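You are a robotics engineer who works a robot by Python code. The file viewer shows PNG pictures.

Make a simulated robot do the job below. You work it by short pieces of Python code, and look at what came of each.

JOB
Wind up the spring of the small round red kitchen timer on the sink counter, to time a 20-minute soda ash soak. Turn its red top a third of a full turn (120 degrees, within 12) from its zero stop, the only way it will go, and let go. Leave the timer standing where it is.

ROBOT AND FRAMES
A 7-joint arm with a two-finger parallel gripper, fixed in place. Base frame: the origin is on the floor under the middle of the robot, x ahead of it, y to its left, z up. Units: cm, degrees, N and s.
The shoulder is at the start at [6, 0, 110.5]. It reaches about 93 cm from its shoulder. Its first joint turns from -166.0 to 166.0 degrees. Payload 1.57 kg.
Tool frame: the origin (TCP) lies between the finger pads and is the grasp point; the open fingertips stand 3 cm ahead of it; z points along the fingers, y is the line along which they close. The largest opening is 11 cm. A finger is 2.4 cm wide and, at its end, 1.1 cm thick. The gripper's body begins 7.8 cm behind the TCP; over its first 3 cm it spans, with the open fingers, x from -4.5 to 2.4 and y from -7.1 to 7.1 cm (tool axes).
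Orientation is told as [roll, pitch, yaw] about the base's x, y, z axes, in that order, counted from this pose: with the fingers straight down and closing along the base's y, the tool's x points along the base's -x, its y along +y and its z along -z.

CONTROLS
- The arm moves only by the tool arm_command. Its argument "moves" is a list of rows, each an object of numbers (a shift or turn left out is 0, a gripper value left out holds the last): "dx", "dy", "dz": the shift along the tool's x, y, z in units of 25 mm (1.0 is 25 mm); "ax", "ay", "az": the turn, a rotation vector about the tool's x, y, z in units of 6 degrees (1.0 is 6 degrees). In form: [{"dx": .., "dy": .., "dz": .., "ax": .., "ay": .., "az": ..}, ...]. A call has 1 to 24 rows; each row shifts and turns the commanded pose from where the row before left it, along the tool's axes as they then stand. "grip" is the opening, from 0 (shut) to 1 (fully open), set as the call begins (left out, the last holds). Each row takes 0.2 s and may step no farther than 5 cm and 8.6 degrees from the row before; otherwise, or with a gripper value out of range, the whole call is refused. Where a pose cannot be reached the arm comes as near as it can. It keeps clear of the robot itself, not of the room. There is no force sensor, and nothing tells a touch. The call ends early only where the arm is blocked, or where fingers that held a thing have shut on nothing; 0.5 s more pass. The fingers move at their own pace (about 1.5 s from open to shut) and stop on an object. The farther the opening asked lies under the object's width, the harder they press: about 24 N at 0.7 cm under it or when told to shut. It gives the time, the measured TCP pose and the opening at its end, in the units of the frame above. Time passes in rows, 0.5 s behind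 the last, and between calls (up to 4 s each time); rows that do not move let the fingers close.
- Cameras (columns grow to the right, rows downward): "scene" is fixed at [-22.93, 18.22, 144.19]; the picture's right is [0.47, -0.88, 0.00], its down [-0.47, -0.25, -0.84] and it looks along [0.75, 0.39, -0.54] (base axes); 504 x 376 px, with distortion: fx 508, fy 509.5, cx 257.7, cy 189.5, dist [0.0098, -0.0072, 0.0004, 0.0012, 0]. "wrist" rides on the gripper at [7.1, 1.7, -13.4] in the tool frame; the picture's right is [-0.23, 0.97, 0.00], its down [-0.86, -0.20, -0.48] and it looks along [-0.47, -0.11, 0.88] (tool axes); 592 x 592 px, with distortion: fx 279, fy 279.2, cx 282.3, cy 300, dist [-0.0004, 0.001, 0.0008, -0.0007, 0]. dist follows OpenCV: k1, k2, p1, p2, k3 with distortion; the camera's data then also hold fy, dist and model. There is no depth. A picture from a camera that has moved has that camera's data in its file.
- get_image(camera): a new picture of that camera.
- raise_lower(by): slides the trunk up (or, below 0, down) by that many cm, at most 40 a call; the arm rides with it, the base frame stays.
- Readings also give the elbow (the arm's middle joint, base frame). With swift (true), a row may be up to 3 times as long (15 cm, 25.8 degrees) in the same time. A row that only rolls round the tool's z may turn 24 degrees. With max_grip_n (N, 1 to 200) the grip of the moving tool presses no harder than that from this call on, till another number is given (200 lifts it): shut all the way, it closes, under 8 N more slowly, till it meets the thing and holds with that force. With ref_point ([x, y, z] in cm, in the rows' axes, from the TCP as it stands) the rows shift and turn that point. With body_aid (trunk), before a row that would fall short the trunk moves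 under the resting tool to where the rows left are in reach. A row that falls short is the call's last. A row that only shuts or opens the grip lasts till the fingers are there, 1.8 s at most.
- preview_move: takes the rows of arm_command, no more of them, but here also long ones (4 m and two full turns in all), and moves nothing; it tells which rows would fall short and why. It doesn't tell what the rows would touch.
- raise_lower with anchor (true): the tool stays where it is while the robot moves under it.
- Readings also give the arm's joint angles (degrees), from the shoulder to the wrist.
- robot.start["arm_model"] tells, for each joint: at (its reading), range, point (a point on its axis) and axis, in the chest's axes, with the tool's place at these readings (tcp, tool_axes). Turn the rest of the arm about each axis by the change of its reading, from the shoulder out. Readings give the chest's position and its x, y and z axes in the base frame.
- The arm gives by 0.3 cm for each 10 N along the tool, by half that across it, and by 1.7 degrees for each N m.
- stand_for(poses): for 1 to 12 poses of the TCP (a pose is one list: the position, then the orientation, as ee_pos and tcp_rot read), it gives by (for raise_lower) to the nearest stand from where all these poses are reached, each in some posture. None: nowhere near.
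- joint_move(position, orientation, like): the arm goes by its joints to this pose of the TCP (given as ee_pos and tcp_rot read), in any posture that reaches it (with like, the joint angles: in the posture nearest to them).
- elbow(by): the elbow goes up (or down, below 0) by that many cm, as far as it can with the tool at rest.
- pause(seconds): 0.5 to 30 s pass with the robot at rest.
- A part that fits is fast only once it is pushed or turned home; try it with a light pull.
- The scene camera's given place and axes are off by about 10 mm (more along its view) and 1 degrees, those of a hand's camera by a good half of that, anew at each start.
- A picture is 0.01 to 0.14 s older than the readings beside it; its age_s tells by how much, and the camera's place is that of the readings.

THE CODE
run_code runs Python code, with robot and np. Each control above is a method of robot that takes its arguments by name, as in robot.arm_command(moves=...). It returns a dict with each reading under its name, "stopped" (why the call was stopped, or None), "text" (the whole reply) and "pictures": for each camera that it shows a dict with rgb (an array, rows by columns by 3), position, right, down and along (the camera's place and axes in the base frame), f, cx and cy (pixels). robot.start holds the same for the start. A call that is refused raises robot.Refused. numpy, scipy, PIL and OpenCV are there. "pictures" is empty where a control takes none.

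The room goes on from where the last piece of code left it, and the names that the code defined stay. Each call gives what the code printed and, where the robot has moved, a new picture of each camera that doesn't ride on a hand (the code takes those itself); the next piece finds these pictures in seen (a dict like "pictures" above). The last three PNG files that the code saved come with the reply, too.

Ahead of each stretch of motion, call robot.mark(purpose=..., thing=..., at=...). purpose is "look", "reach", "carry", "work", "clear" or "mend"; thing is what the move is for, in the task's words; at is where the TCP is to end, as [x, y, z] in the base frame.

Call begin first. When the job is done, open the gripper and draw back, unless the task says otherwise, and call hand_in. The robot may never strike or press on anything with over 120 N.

Request:
begin()

```text
The code runs in /workdir/runs/start0.
clock: 0.0
ee_pos: [39.54, 29.2, 114.63]
tcp_rot: [0.0, 0.0, -0.1]
grip_width: 10.99
joint angles: [-41.0, -4.2, 22.8, 78.4, -0.2, 83.0, 41.2]
elbow: [11.63, 4.86, 139.89]
trunk travel left (down, up): [-51.2, 7.8]
chest position: [0.09, 0.04, 110.4]
chest axes: [[1.0, -0.0002, 0.0], [0.0002, 1.0, -0.0001], [0.0, 0.0001, 1.0]]
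at 0 s; pictures: scene
```

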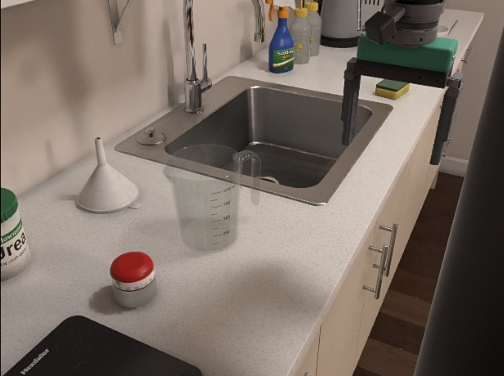

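```python
import cv2, json
from PIL import Image
print({k:v for k,v in robot.start.items() if k not in('pictures',)})
s=robot.get_image(camera='scene'); w=robot.get_image(camera='wrist')
S0=s['pictures']['scene']; W0=w['pictures']['wrist']
for p in (S0,W0): print({k:v for k,v in p.items() if k!='rgb'})
Image.fromarray(S0['rgb']).resize((1512,1128),Image.LANCZOS).save('s0.png')
Image.fromarray(W0['rgb']).resize((1184,1184),Image.LANCZOS).save('w0.png')
Image.fromarray(S0['rgb'][235:325,90:180]).resize((1080,1080),Image.BICUBIC).save('s0c.png')
```

```text
{'stopped': None, 'text': 'clock: 0.0\nee_pos: [39.54, 29.2, 114.63]\ntcp_rot: [0.0, 0.0, -0.1]\ngrip_width: 10.99\njoint angles: [-41.0, -4.2, 22.8, 78.4, -0.2, 83.0, 41.2]\nelbow: [11.63, 4.86, 139.89]\ntrunk travel left (down, up): [-51.2, 7.8]\nchest position: [0.09, 0.04, 110.4]\nchest axes: [[1.0, -0.0002, 0.0], [0.0002, 1.0, -0.0001], [0.0, 0.0001, 1.0]]', 'clock': 0.0, 'ee_pos': [39.54, 29.2, 114.63], 'tcp_rot': [0.0, 0.0, -0.1], 'grip_width': 10.99, 'joint angles': [-41.0, -4.2, 22.8, 78.4, -0.2, 83.0, 41.2], 'elbow': [11.63, 4.86, 139.89], 'trunk travel left (down, up)': [-51.2, 7.8], 'chest position': [0.09, 0.04, 110.4], 'chest axes': [[1.0, -0.0002, 0.0], [0.0002, 1.0, -0.0001], [0.0, 0.0001, 1.0]], 'arm_model': {'at': [-41.03, -4.2, 22.81, 78.38, -0.19, 83.02, 41.22], 'range': [[-164.0, 164.0], [-84.0, 118.0], [-26.0, 95.0], [2.0, 147.0], [-84.0, 84.0], [-115.0, 115.0], [-172.0, 172.0]], 'point': [[6.0, -0.01, -16.4], [6.0, -0.01, 0.01], [5.14, -0.77, 15.61], [11.55, 4.82, 29.25], [33.83, 24.2, 29.37], [39.6, 29.25, 28.43], [39.59, 29.25, 21.43]], 'axis': [[0.0, 0.0001, -1.0], [-0.6564, 0.7544, 0.0001], [-0.6564, 0.7544, 0.0001], [-0.6564, 0.7544, 0.0001], [-0.0917, -0.0797, -0.9926], [-0.6589, 0.7523, 0.0005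], [-0.0003, 0.0004, -1.0]], 'slides': [False, False, False, False, False, False, False], 'tcp': [39.59, 29.26, 4.13], 'tool_axes': [[-1.0, 0.0002, 0.0003], [0.0002, 1.0, 0.0004], [-0.0003, 0.0004, -1.0]]}}
{'position': array([-22.93,  18.22, 144.19]), 'right': array([ 0.4658, -0.8849,  0.    ]), 'down': array([-0.4738, -0.2494, -0.8445]), 'along': array([ 0.7473,  0.3934, -0.5355]), 'f': 508.0, 'cx': 257.7, 'cy': 189.5, 'fy': 509.5, 'dist': array([ 0.0098, -0.0072,  0.0004,  0.0012,  0.    ]), 'model': 'radial', 'age_s': 0.087}
{'position': array([ 32.43,  31.09, 128.04]), 'right': array([ 2.27e-01,  9.74e-01, -5.00e-04]), 'down': array([ 0.8555, -0.1991,  0.478 ]), 'along': array([ 0.4655, -0.109 , -0.8783]), 'f': 279.0, 'cx': 282.3, 'cy': 300.0, 'fy': 279.2, 'dist': array([-0.0004,  0.001 ,  0.0008, -0.0007,  0.    ]), 'model': 'radial', 'age_s': 0.035}
at 0 s; pictures: s0.png, w0.png, s0c.png
```

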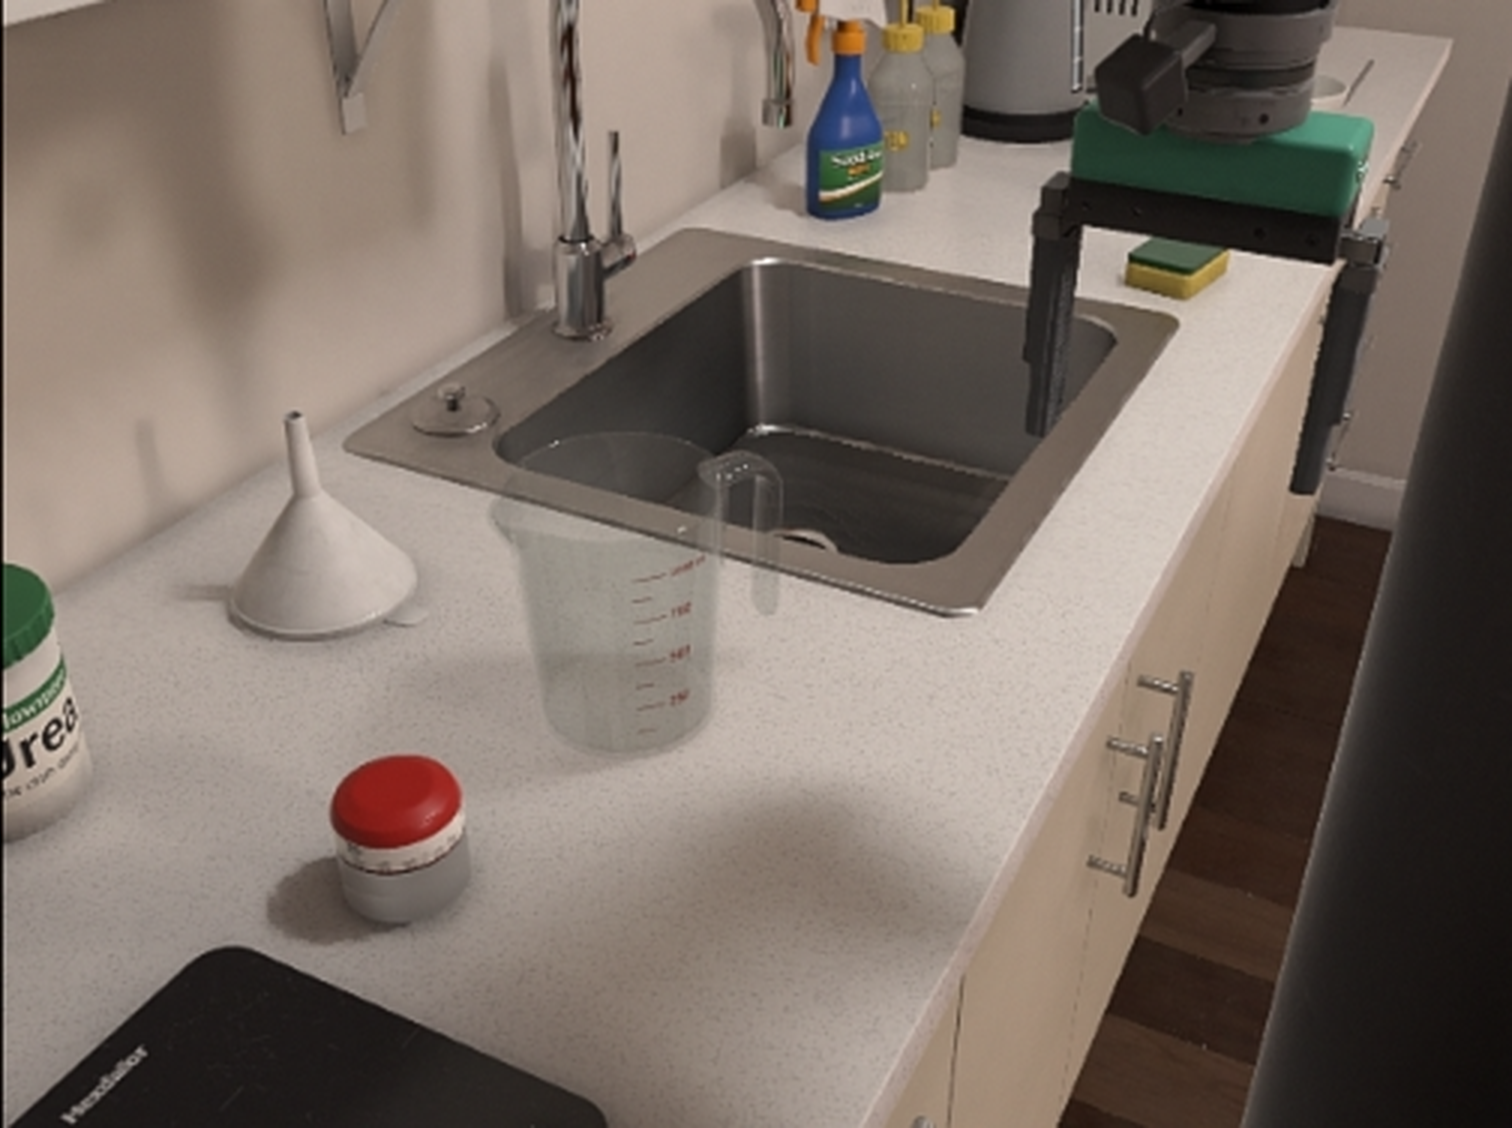

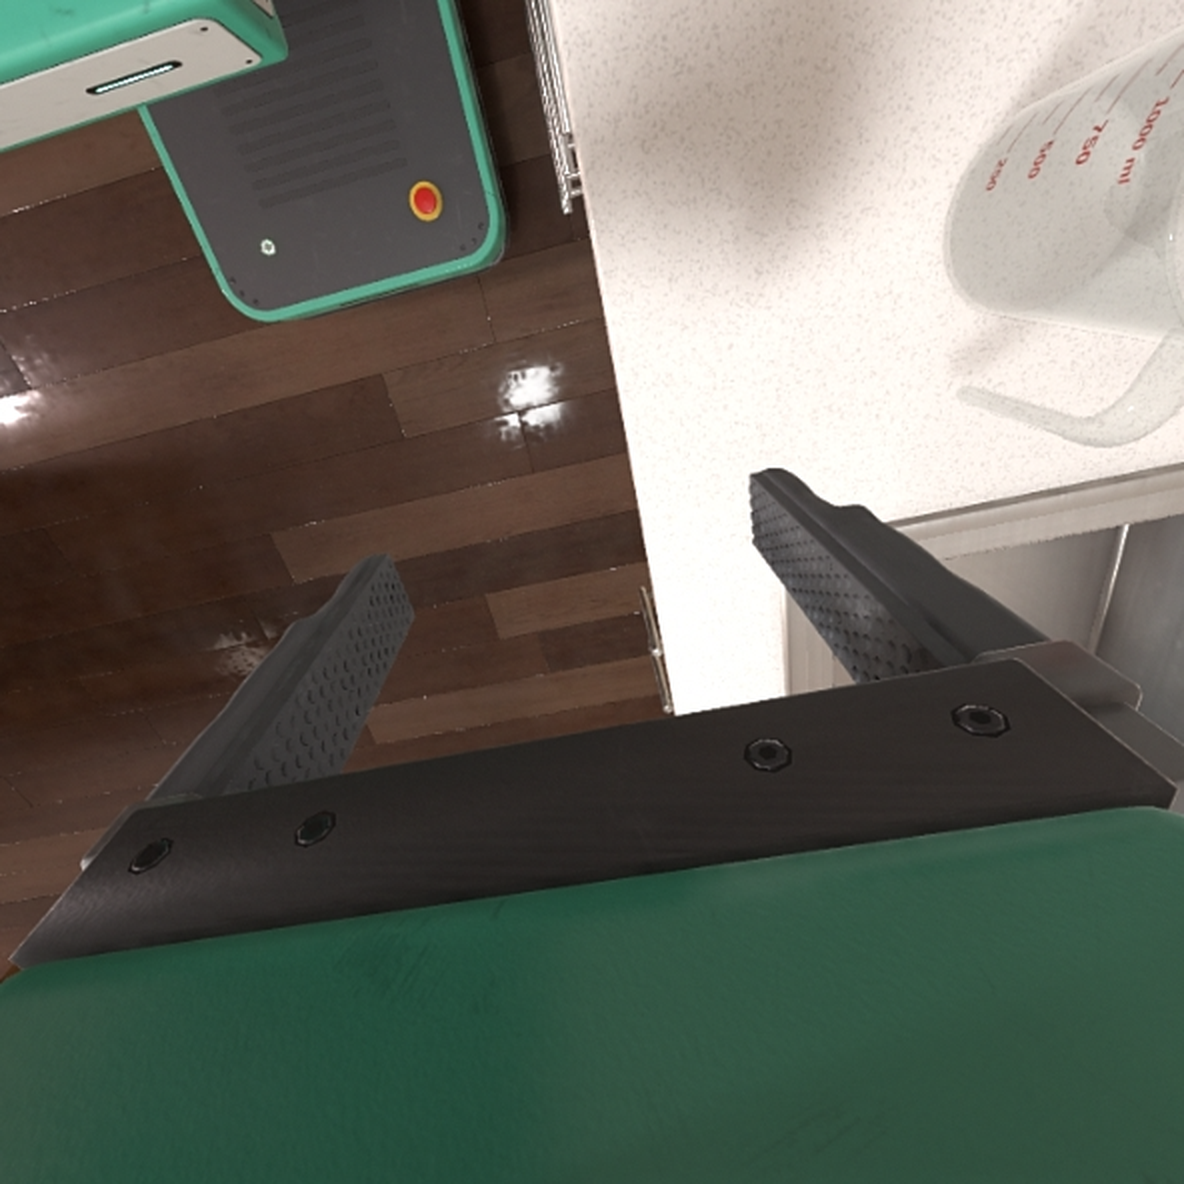

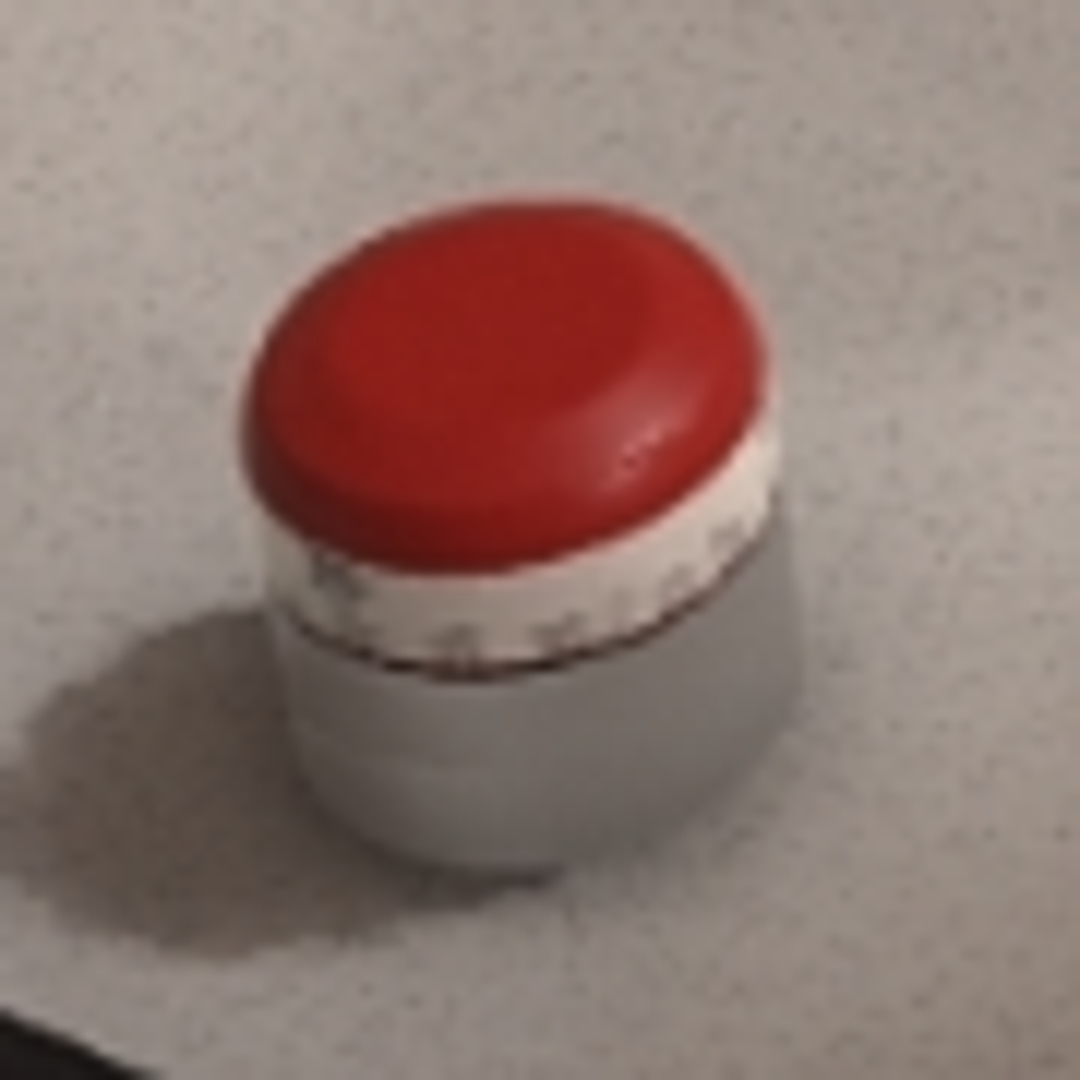

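```python
from scipy.spatial.transform import Rotation as Rot
def K(p): return np.array([[p['f'],0,p['cx']],[0,p['fy'],p['cy']],[0,0,1]])
def ray(p,u,v):
    x,y=cv2.undistortPoints(np.array([[[u,v]]],float),K(p),np.array(p['dist']))[0,0]
    d=x*p['right']+y*p['down']+p['along']; return d/np.linalg.norm(d)
def onz(p,u,v,z):
    d=ray(p,u,v); return p['position']+d*(z-p['position'][2])/d[2]
def proj(p,P):
    P=np.atleast_2d(P)-p['position']; R=np.array([p['right'],p['down'],p['along']])
    return cv2.projectPoints((P@R.T).astype(float),np.zeros(3),np.zeros(3),K(p),np.array(p['dist']))[0][:,0]
def tri(obs):
    A=np.zeros((3,3));b=np.zeros(3)
    for p,u,v in obs:
        d=ray(p,u,v);M=np.eye(3)-np.outer(d,d);A+=M;b+=M@p['position']
    X=np.linalg.solve(A,b)
    return X,[np.round(proj(p,X)[0]-[u,v],1) for p,u,v in obs]
f3=lambda u,v:((u+.5)/3-.5,(v+.5)/3-.5)
f2=lambda u,v:((u+.5)/2-.5,(v+.5)/2-.5)
for a,b in [((679,698),(996,175)),((680,655),(1041,160)),((681,611),(1091,144))]:
    print(tri([(S0,*f3(*a)),(W0,*f2(*b))]))
for z in (84,86,88,90,92,94):
    print(z,[onz(S0,*f3(*a),z).round(1) for a in [(862,1126),(1130,635),(1340,265)]],[onz(W0,*f2(*a),z).round(1) for a in [(553,0),(677,712)]])
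    print('   sink',[onz(S0,*f3(*a),z).round(1) for a in [(350,452),(945,617)]],[onz(W0,*f2(*a),z).round(1) for a in [(890,522),(1180,463)]])
    print('   timer',onz(S0,*f3(407,877),z).round(1),'jug',onz(S0,*f3(628,705),z).round(1))
```

```text
(array([32.08555424, 52.6661745 , 94.87152027]), [array([1.3, 1.1]), array([ 3.6, -1.1])])
(array([32.01265591, 52.51923383, 97.81616515]), [array([0.9, 0.9]), array([ 3.1, -0.9])])
(array([ 31.96908253,  52.3337828 , 100.64828988]), [array([0.9, 0.9]), array([ 3.5, -1. ])])
84 [array([20.1, 36.2, 84. ]), array([65.1, 36.8, 84. ]), array([143.1,  37.1,  84. ])] [array([17.9, 33.8, 84. ]), array([70.8, 33.7, 84. ])]
   sink [array([ 60.7, 102.5,  84. ]), array([61.2, 48.9, 84. ])] [array([54.6, 53.8, 84. ]), array([54.7, 75.9, 84. ])]
   timer [23.1 65.7 84. ] jug [42.2 63.2 84. ]
86 [array([18.6, 35.6, 86. ]), array([62.1, 36.2, 86. ]), array([137.6,  36.5,  86. ])] [array([18.5, 33.7, 86. ]), array([69. , 33.6, 86. ])]
   sink [array([58. , 99.7, 86. ]), array([58.4, 47.9, 86. ])] [array([53.6, 52.7, 86. ]), array([53.7, 73.9, 86. ])]
   timer [21.6 64.1 86. ] jug [40.1 61.7 86. ]
88 [array([17.2, 35. , 88. ]), array([59.2, 35.6, 88. ]), array([132.1,  35.8,  88. ])] [array([19.2, 33.5, 88. ]), array([67.3, 33.5, 88. ])]
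   sink [array([55.2, 96.9, 88. ]), array([55.6, 46.9, 88. ])] [array([52.6, 51.7, 88. ]), array([52.7, 71.9, 88. ])]
   timer [20.1 62.5 88. ] jug [37.9 60.2 88. ]
90 [array([15.8, 34.4, 90. ]), array([56.3, 34.9, 90. ]), array([126.6,  35.2,  90. ])] [array([19.8, 33.4, 90. ]), array([65.6, 33.4, 90. ])]
   sink [array([52.4, 94.1, 90. ]), array([52.8, 45.9, 90. ])] [array([51.6, 50.7, 90. ]), array([51.7, 69.8, 90. ])]
   timer [18.5 61.  90. ] jug [35.7 58.7 90. ]
92 [array([14.4, 33.8, 92. ]), array([53.4, 34.3, 92. ]), array([121. ,  34.6,  92. ])] [array([20.5, 33.3, 92. ]), array([63.8, 33.2, 92. ])]
   sink [array([49.6, 91.3, 92. ]), array([50. , 44.8, 92. ])] [array([50.6, 49.6, 92. ]), array([50.7, 67.8, 92. ])]
   timer [17.  59.4 92. ] jug [33.6 57.2 92. ]
94 [array([12.9, 33.2, 94. ]), array([50.4, 33.7, 94. ]), array([115.5,  34. ,  94. ])] [array([21.2, 33.2, 94. ]), array([62.1, 33.1, 94. ])]
   sink [array([46.8, 88.5, 94. ]), array([47.2, 43.8, 94. ])] [array([49.6, 48.6, 94. ]), array([49.6, 65.8, 94. ])]
   timer [15.5 57.8 94. ] jug [31.4 55.7 94. ]
at 0 s; pictures: none, as the robot has not moved
```

```python
def ony(p,u,v,y):
    d=ray(p,u,v); return p['position']+d*(y-p['position'][1])/d[1]
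print('wall',onz(S0,*f3(150,535),91.5),onz(S0,*f3(750,175),91.5))
print('bracket',ony(S0,*f3(352,130),93))
for y in (70,75,80,93): print('shelf',y,ony(S0,*f3(5,30),y),ony(S0,*f3(190,0),y))
for z in (104,105,106,107): print('jug rim',z,onz(S0,*f3(615,485),z),onz(S0,*f3(493,512),z))
for z in (96,97,98): print('timer top',z,onz(S0,90+490/12,235+345/12,z))
R0=np.diag([-1.,1,-1])
def Rof(rpy): return Rot.from_euler('xyz',rpy,degrees=True).as_matrix()@R0
def rows_from(p,R,poses):
    rows=[];p=np.array(p,float)
    for q,Q in poses:
        d=R.T@(np.array(q)-p)/2.5; a=Rot.from_matrix(R.T@Q).as_rotvec(degrees=True)/6
        rows.append(dict(zip(['dx','dy','dz','ax','ay','az'],map(float,[*d,*a]))));p=np.array(q,float);R=Q
    return rows
def path(st,ctrl,rpy,n):
    p=np.array(st['ee_pos']);R=Rof(st['tcp_rot']);Q=Rof(rpy)
    rv=Rot.from_matrix(R.T@Q).as_rotvec();out=[]
    for i in range(1,n+1):
        t=i/n;s=t*t*(3-2*t)
        P=[p]+[np.array(c,float) for c in ctrl]
        while len(P)>1:P=[(1-s)*a+s*b for a,b in zip(P,P[1:])]
        out.append((P[0],R@Rot.from_rotvec(rv*s).as_matrix()))
    return rows_from(p,R,out)
rows=path(robot.start,[[23,46,105]],[0,0,38],12)
print(robot.preview_move(moves=rows)['text'])
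print(robot.stand_for(poses=[[17.5,59.5,98,0,0,45],[17.5,59.5,98,0,0,-78],[17.5,59.5,98,0,0,168]])['text'])
```

```text
wall [34.95051482 95.91376107 91.5       ] [120.10249537  96.49421181  91.5       ]
bracket [ 56.50672096  93.         113.36769544]
shelf 70 [ 14.9868291   70.         130.92696379] [ 23.82011462  70.         130.32148721]
shelf 75 [ 18.64816833  75.         129.64625346] [ 28.33441692  75.         128.98231062]
shelf 80 [ 22.30950756  80.         128.36554312] [ 32.84871923  80.         127.64313402]
shelf 93 [ 31.82898957  93.         125.03569626] [ 44.58590521  93.         124.16127488]
jug rim 104 [ 36.66881598  59.29796377 104.        ] [ 31.26028523  63.3847634  104.        ]
jug rim 105 [ 35.18588948  58.27586962 105.        ] [ 29.91193277  62.26098227 105.        ]
jug rim 106 [ 33.70296298  57.25377547 106.        ] [ 28.56358032  61.13720115 106.        ]
jug rim 107 [ 32.22003648  56.23168133 107.        ] [ 27.21522786  60.01342002 107.        ]
timer top 96 [18.19370277 60.52518383 96.        ]
timer top 97 [17.34033687 59.64730078 97.        ]
timer top 98 [16.48697097 58.76941774 98.        ]
every row is in reach
by: 0.0
at 0 s; pictures: scene
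```

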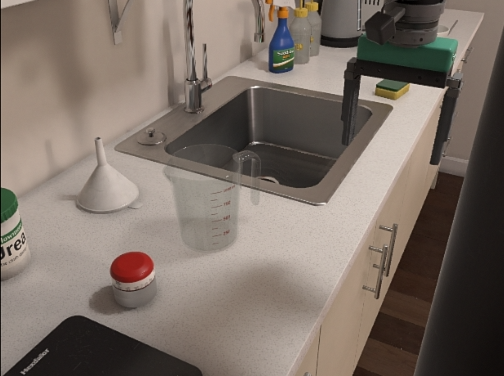

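```python
robot.mark(purpose='reach',thing='red top of the kitchen timer',at=[17.5,59.5,98])
st=robot.arm_command(moves=path(robot.start,[[27,38,110],[21.5,47,104.5]],[0,0,38],12),grip=1)
print(st['text'])
W1=robot.get_image(camera='wrist')['pictures']['wrist'];S1=robot.get_image(camera='scene')['pictures']['scene']
Image.fromarray(W1['rgb']).resize((1184,1184),Image.LANCZOS).save('w1.png')
def crop(p,c,h,name,k=None):
    u,v=np.round(c).astype(int);k=k or 1100//(2*h)
    Image.fromarray(p['rgb']).crop((u-h,v-h,u+h,v+h)).resize((2*h*k,2*h*k),Image.BICUBIC).save(name);print(name,'origin',u-h,v-h,'scale',k)
crop(W1,proj(W1,[17.5,59.5,94.5])[0],68,'w1c.png')
```

```text
clock: 2.8
ee_pos: [21.6, 47.04, 104.49]
tcp_rot: [-0.1, 0.1, 37.7]
grip_width: 10.99
joint angles: [-71.7, 6.2, 26.9, 75.5, -0.1, 71.5, 34.0]
elbow: [10.16, 12.94, 137.07]
joints allow a turn about the tool's z of: [130.0, -200.0]
trunk travel left (down, up): [-51.2, 7.8]
chest position: [0.08, 0.03, 110.4]
chest axes: [[1.0, 0.0, 0.0], [0.0, 1.0, 0.0], [0.0, 0.0, 1.0]]
w1c.png origin 361 195 scale 8
at 3 s; pictures: scene, w1.png, w1c.png
```

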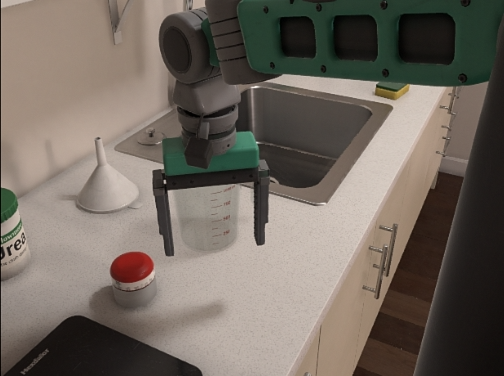

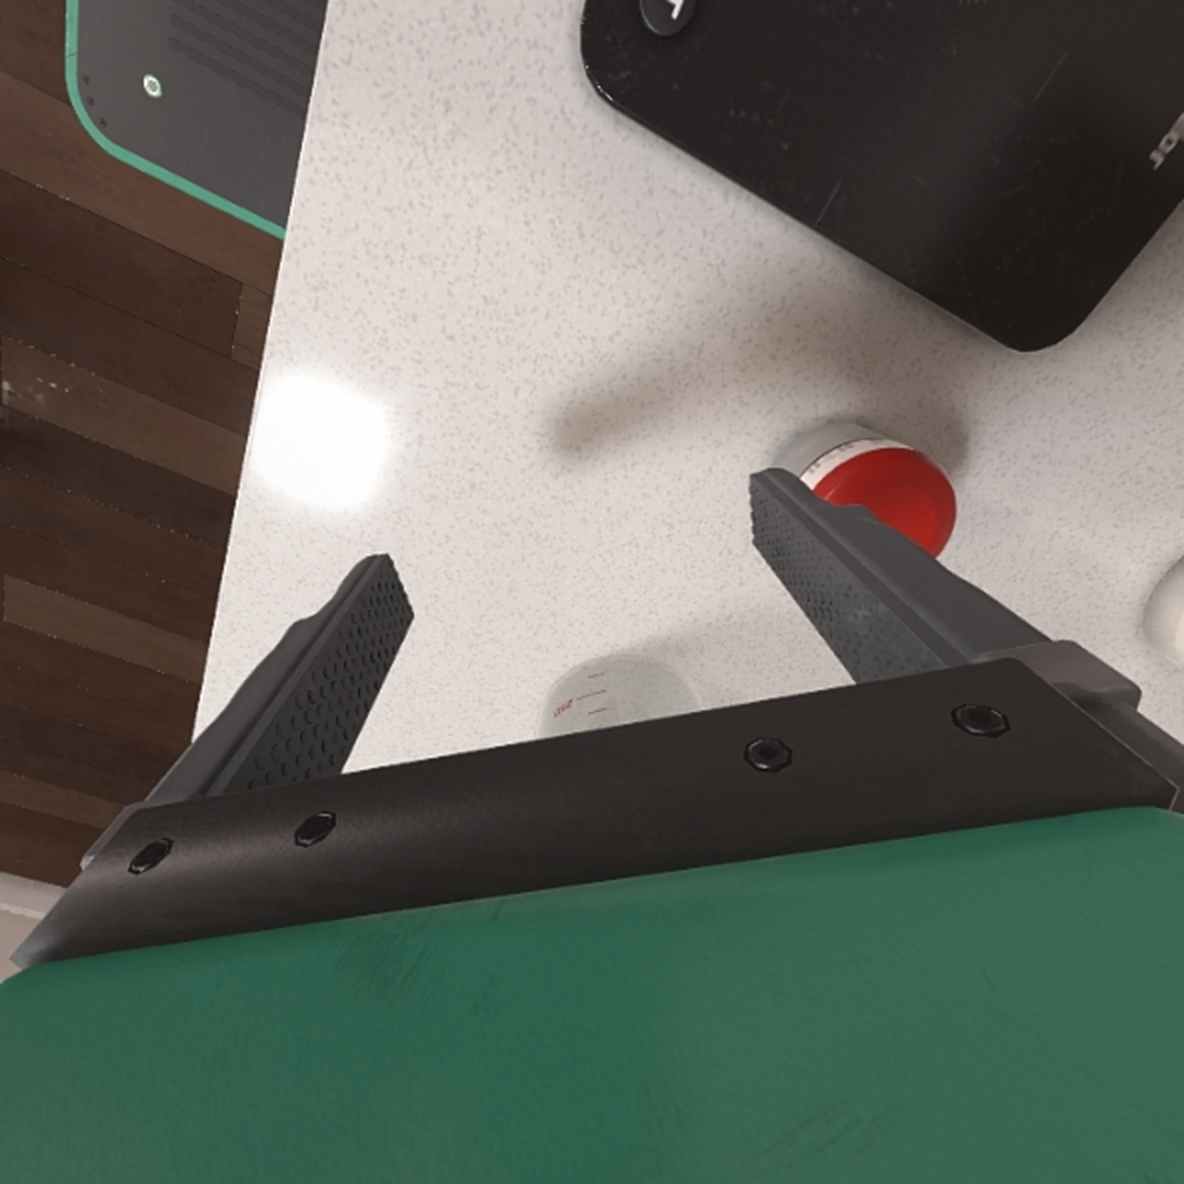

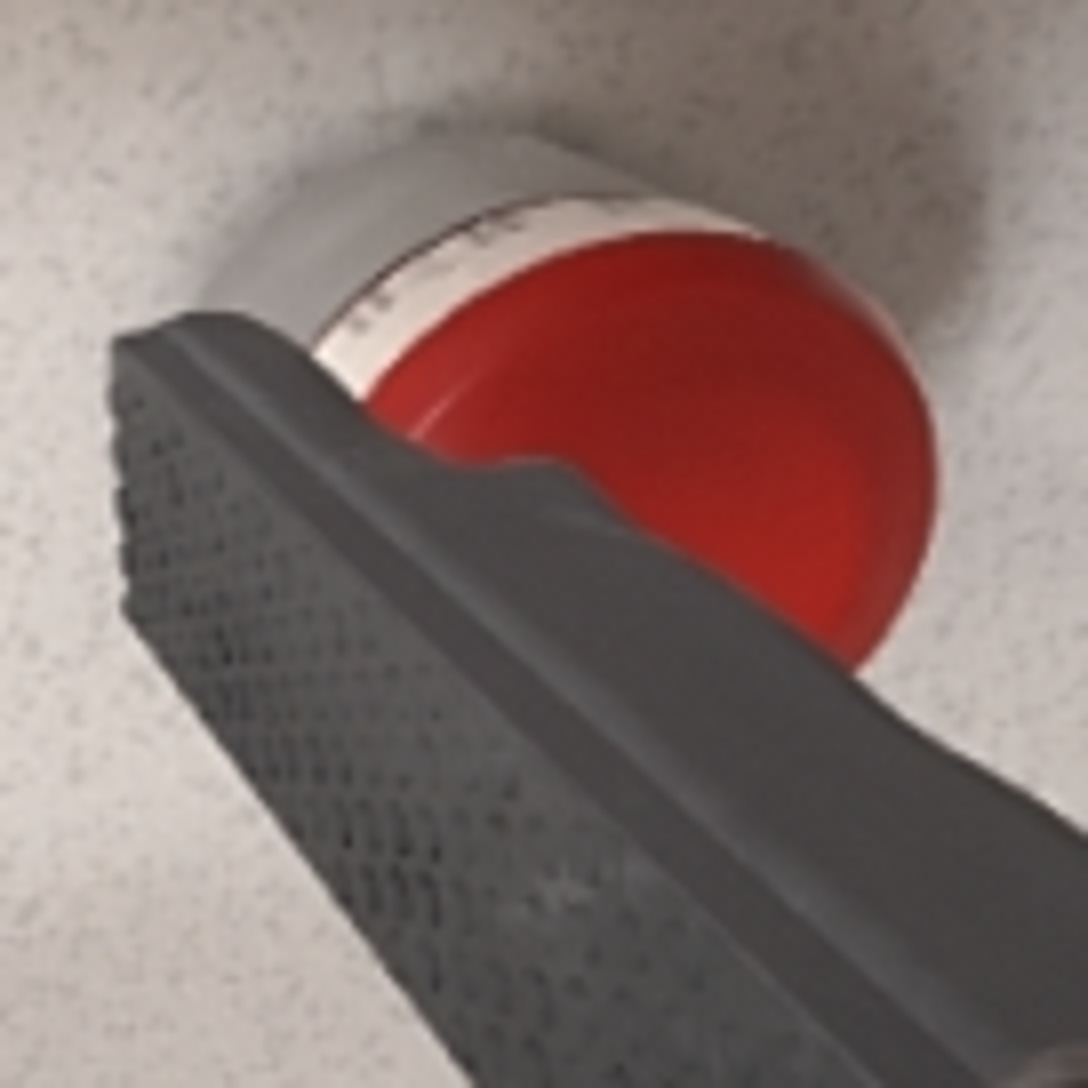

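```python
from scipy.optimize import least_squares
from scipy.ndimage import map_coordinates
def avg(cam,n=6):
    ps=[robot.get_image(camera=cam)['pictures'][cam] for _ in range(n)]
    p=dict(ps[-1]);p['F']=np.mean([q['rgb'].astype(float) for q in ps],0);p['rgb']=p['F'].round().astype(np.uint8)
    print(cam,'noise',np.std(ps[0]['rgb']-p['F']));return p
W1=avg('wrist');S1=avg('scene')
cs=lambda L:[(90+(u+.5)/12-.5,235+(v+.5)/12-.5) for u,v in L]
cw=lambda L:[(361+(u+.5)/8-.5,195+(v+.5)/8-.5) for u,v in L]
s_top=cs([(262,497),(310,540),(380,568),(460,576),(540,565),(620,535),(690,487),(745,428)])
s_seam=cs([(300,632),(350,657),(400,669),(475,673),(550,661),(620,638),(690,605),(750,555)])
s_bot=cs([(320,805),(400,860),(500,875),(600,858),(700,812),(780,740)])
w_top=cw([(365,400),(420,342),(480,292),(550,255),(620,235),(690,231),(760,240)])
w_seam=cw([(315,348),(360,292),(420,248),(480,215),(545,196)])
w_bot=cw([(205,295),(250,222),(310,175),(400,138),(480,128)])
def res(x):
    cx,cy,r,zt,zs,zb=x;o=[]
    for p,L,z in [(S1,s_top,zt),(S1,s_seam,zs),(S1,s_bot,zb),(W1,w_top,zt),(W1,w_seam,zs),(W1,w_bot,zb)]:
        o+=[np.hypot(*(onz(p,u,v,z)[:2]-[cx,cy]))-r for u,v in L]
    return o
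f=least_squares(res,[17.5,59.5,3.1,96,94.5,91.5]);print(f.x,np.round(f.fun,2))
fits={}
for nm,p,Ls in [('s',S1,(s_top,s_seam,s_bot)),('w',W1,(w_top,w_seam,w_bot))]:
    def r1(x):
        cx,cy,r,zt,zs=x;o=[]
        for L,z in zip(Ls,(zt,zs,91.5)):o+=[np.hypot(*(onz(p,u,v,z)[:2]-[cx,cy]))-r for u,v in L]
        return o
    g=least_squares(r1,f.x[:5]);print(nm,g.x,np.std(g.fun));fits[nm]=g.x
def unwrap(p,cx,cy,r,z0,z1,a0=130,a1=350,k=110):
    A=np.radians(np.linspace(a0,a1,int(np.radians(a1-a0)*3.1*k)));Z=np.linspace(z1,z0,int((z1-z0)*k))
    AA,ZZ=np.meshgrid(A,Z);P=np.stack([cx+r*np.cos(AA),cy+r*np.sin(AA),ZZ],-1).reshape(-1,3)
    uv=proj(p,P).reshape(*AA.shape,2);F=p.get('F',p['rgb'].astype(float))
    return np.stack([map_coordinates(F[...,c],[uv[...,1],uv[...,0]],order=3) for c in range(3)],-1)
U=[unwrap(p,*fits[n][:3],fits[n][4]-1.5,fits[n][4]+2) for n,p in (('s',S1),('w',W1))]
Image.fromarray(np.clip((np.vstack(U)-70)*1.7,0,255).astype(np.uint8)).save('u.png')
crop(S1,(135,280),45,'s1c.png')
crop(S1,(212,215),68,'s1g.png')
```

```text
wrist noise 3.1590547798295705
scene noise 0.6977595646340341
[16.72617442 58.66582971  3.50816284 97.78024173 96.23209357 93.19550781] [-0.13  0.01  0.12  0.17  0.12 -0.02 -0.24 -0.41  0.06  0.09  0.08  0.06
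 -0.03 -0.12 -0.16 -0.27 -0.03  0.13  0.14  0.03 -0.15 -0.36  0.29  0.23
  0.19  0.08 -0.06 -0.24 -0.43  0.23  0.23  0.14  0.06 -0.07  0.16  0.24
  0.15 -0.04 -0.24]
s [17.41169411 59.76208457  3.06342263 96.22411692 94.67454367] 0.045021200139463334
w [16.78033685 58.51140763  2.82266856 96.33138259 94.72674375] 0.02253200199903575
s1c.png origin 90 235 scale 12
s1g.png origin 144 147 scale 8
at 3 s; pictures: u.png, s1c.png, s1g.png
```

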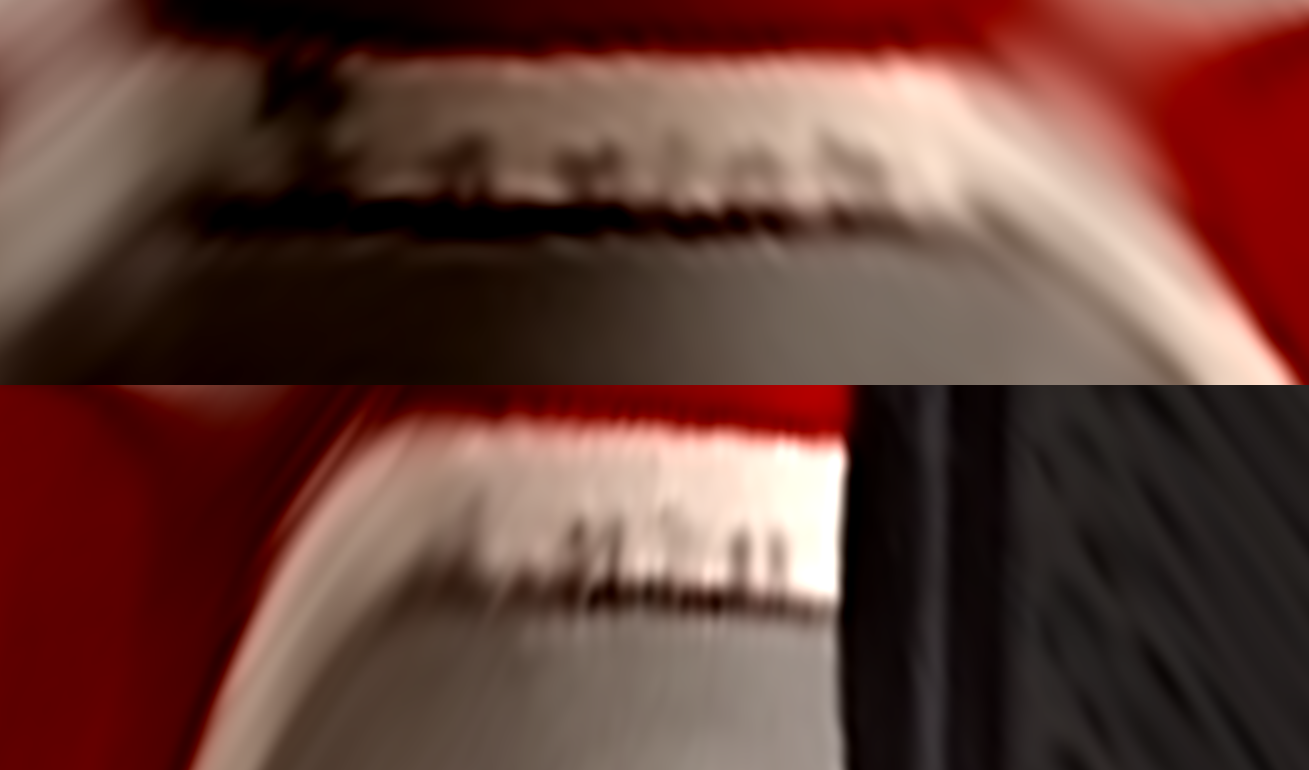

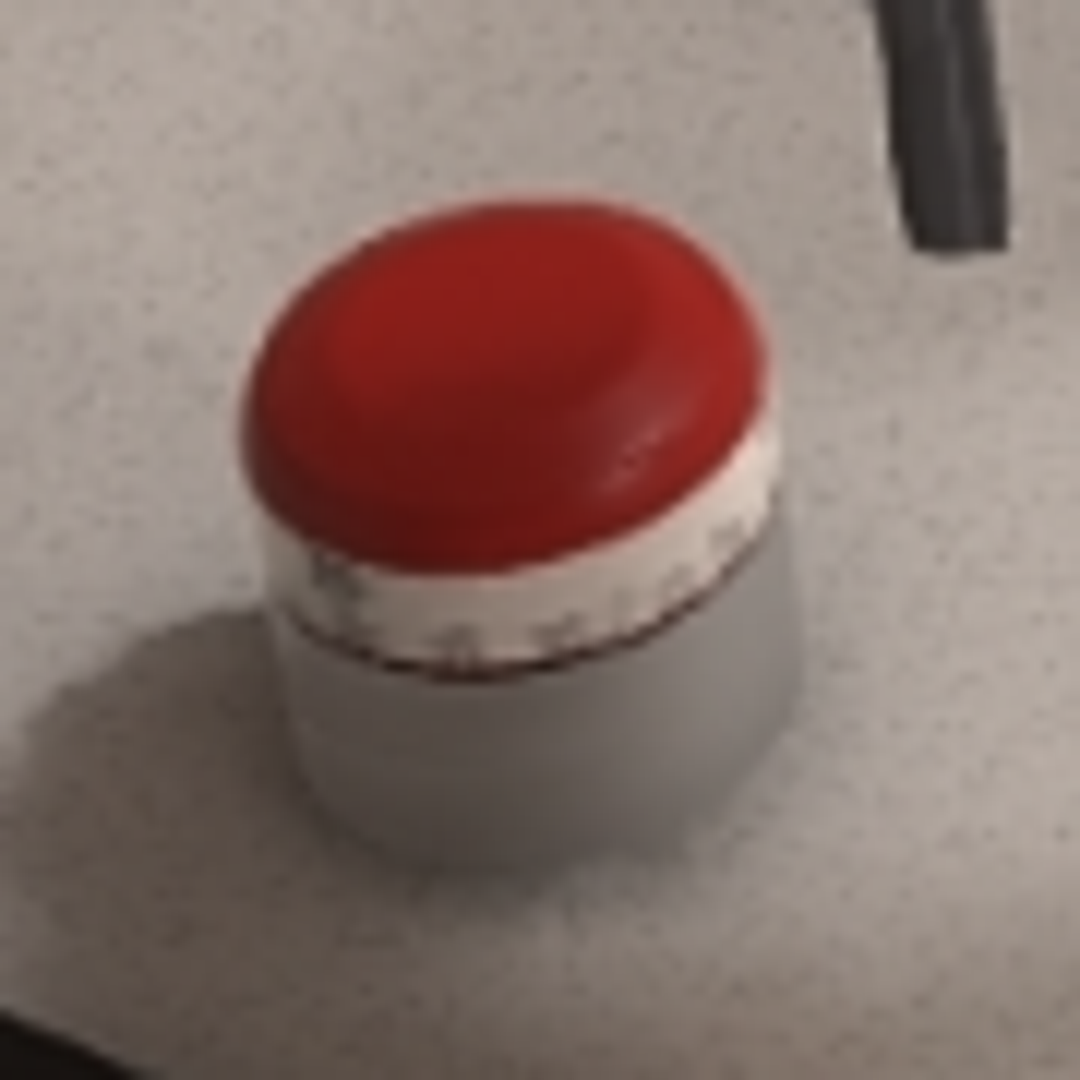

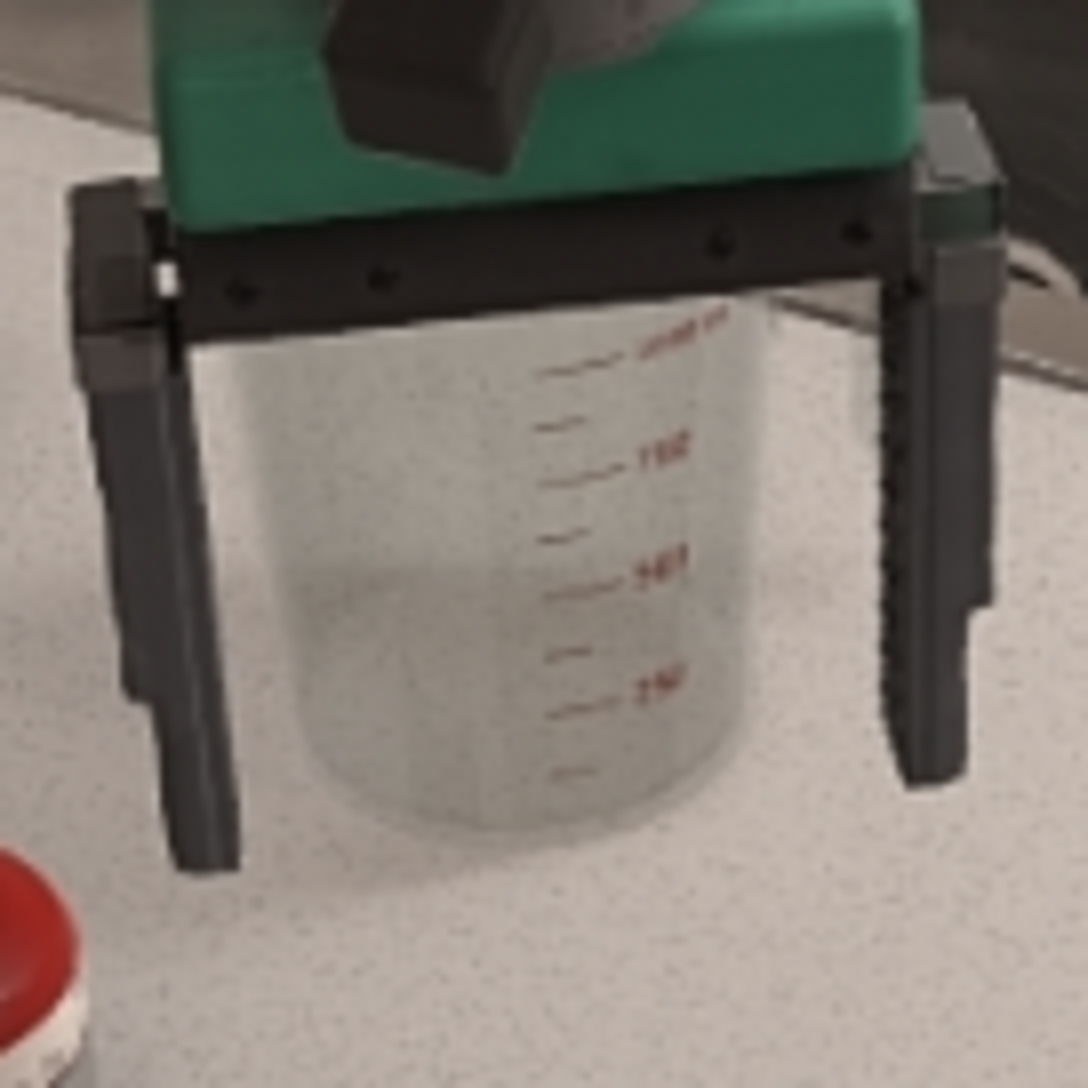

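```python
from scipy.ndimage import gaussian_filter
W1=avg('wrist',16);S1=avg('scene',12)
def enh(p,box,name,k,gain=8,sig=2.5,interp=Image.BICUBIC):
    u0,v0,u1,v1=box;g=p['F'].mean(2);h=g-gaussian_filter(g,sig)
    a=np.clip(128+gain*h[v0:v1,u0:u1],0,255).astype(np.uint8)
    Image.fromarray(a).resize(((u1-u0)*k,(v1-v0)*k),interp).save(name)
enh(S1,(105,260,165,315),'e1.png',18,gain=16,sig=1.5)
enh(W1,(380,200,485,260),'e2.png',12,gain=14,sig=1.5)
Image.fromarray(np.clip((S1['F'][266:298,108:160]-50)*1.8,0,255).astype(np.uint8)).resize((52*24,32*24),Image.NEAREST).save('e3.png')
# counter height by speckle match between the two wrist views
def ortho(p,z,x0,x1,y0,y1,k=8):
    X,Y=np.meshgrid(np.arange(x0,x1,1/k),np.arange(y0,y1,1/k));uv=proj(p,np.stack([X,Y,0*X+z],-1).reshape(-1,3)).reshape(*X.shape,2)
    g=p.get('F',p['rgb'].astype(float)).mean(2);a=map_coordinates(g,[uv[...,1],uv[...,0]],order=1);return (gaussian_filter(a,.7)-gaussian_filter(a,3)).astype(np.float32)
for z in (90,91,92,93):
    a=ortho(W0,z,23,31,40,48);b=ortho(W1,z,21,33,38,50)
    m=cv2.matchTemplate(b,a,cv2.TM_CCOEFF_NORMED);_,mx,_,l=cv2.minMaxLoc(m);print(z,mx,(np.array(l)-16)/8)
print(tri([(W0,*f2(996,175)),(W1,*f2(563,708))]))
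```

```text
wrist noise 3.8730346926658568
scene noise 0.7327472261841069
90 0.18494437634944916 [-2.   -1.25]
91 0.17241941392421722 [-2.  -0.5]
92 0.136877179145813 [-2.   1.5]
93 0.0964324027299881 [-2.    1.75]
(array([32.01355367, 51.83255854, 95.18088633]), [array([-3.3, -0.2]), array([1.6, 2.2])])
at 3 s; pictures: e1.png, e2.png, e3.png
```

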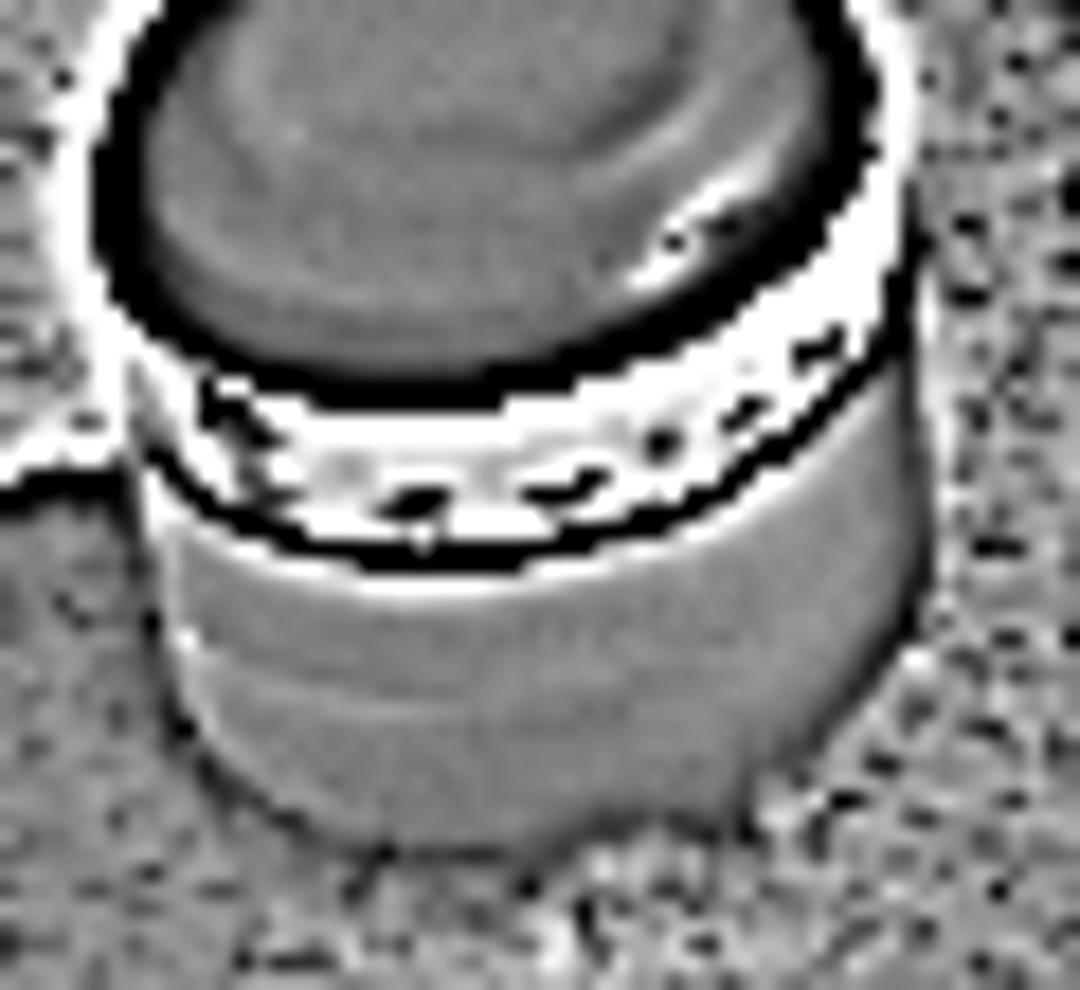

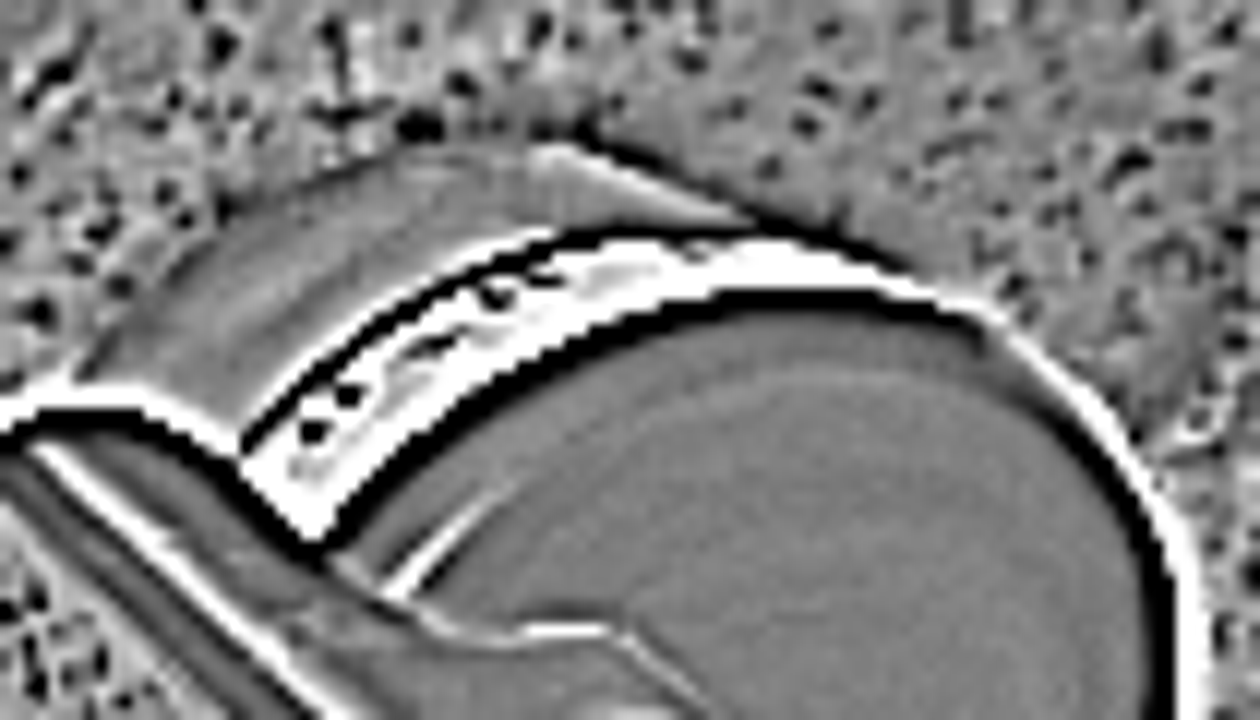

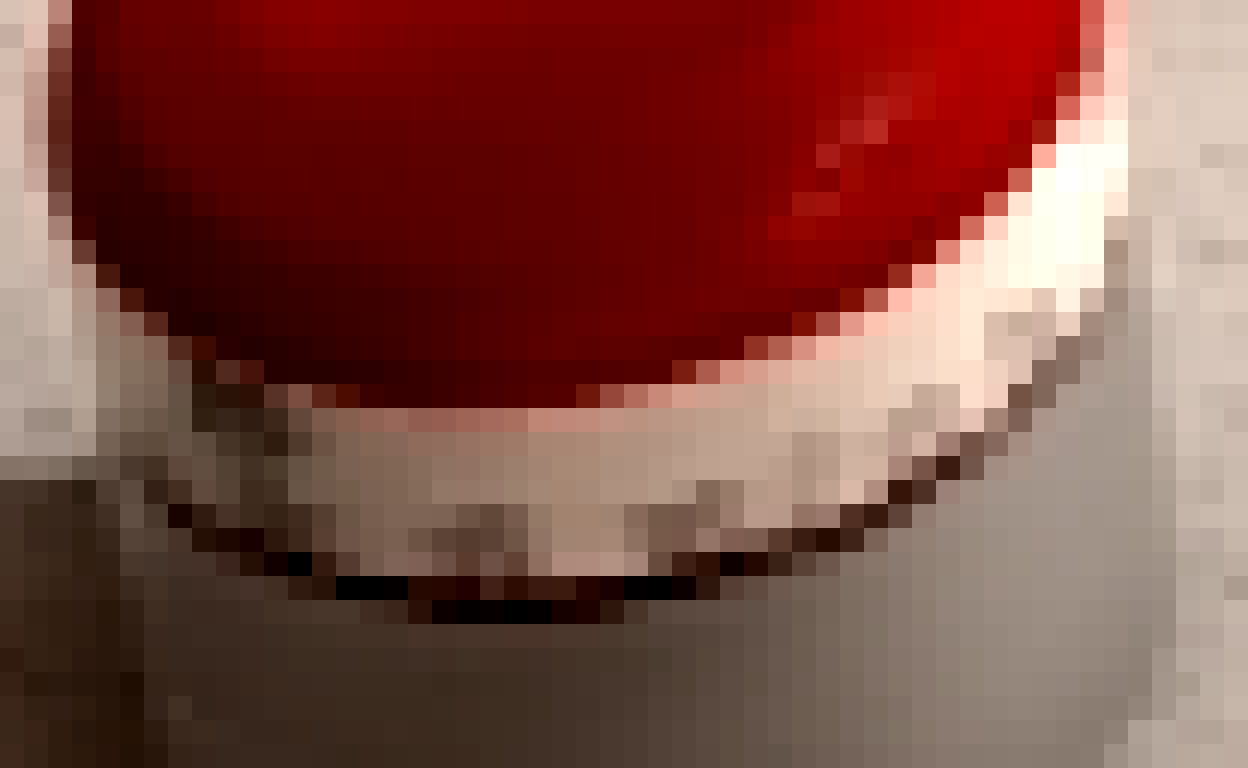

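```python
rows=path(st,[[17.5,50,104.2],[17.5,55.5,103.5]],[0,0,160],22)
print(max(abs(r['az'])*6 for r in rows))
print(robot.preview_move(moves=rows)['text'])
st=robot.arm_command(moves=rows)
print(st['text']);st2=st
W2=avg('wrist',12);S2=avg('scene',4)
Image.fromarray(W2['rgb']).resize((1184,1184),Image.LANCZOS).save('w2.png')
crop(W2,proj(W2,[16.8,58.6,94.5])[0],60,'w2c.png')
```

```text
8.315653994164668
every row is in reach
clock: 7.7
ee_pos: [17.44, 55.43, 103.5]
tcp_rot: [0.0, -0.1, 160.7]
grip_width: 10.99
joint angles: [-78.3, 23.3, 21.5, 59.6, -0.4, 75.6, -81.8]
elbow: [9.83, 19.52, 133.2]
joints allow a turn about the tool's z of: [250.0, -90.0]
trunk travel left (down, up): [-51.2, 7.8]
chest position: [0.08, 0.05, 110.4]
chest axes: [[1.0, 0.0, 0.0001], [0.0, 1.0, -0.0002], [-0.0001, 0.0002, 1.0]]
wrist noise 0.8621702445725082
scene noise 0.6619816549499735
w2c.png origin 196 212 scale 9
at 8 s; pictures: scene, w2.png, w2c.png
```

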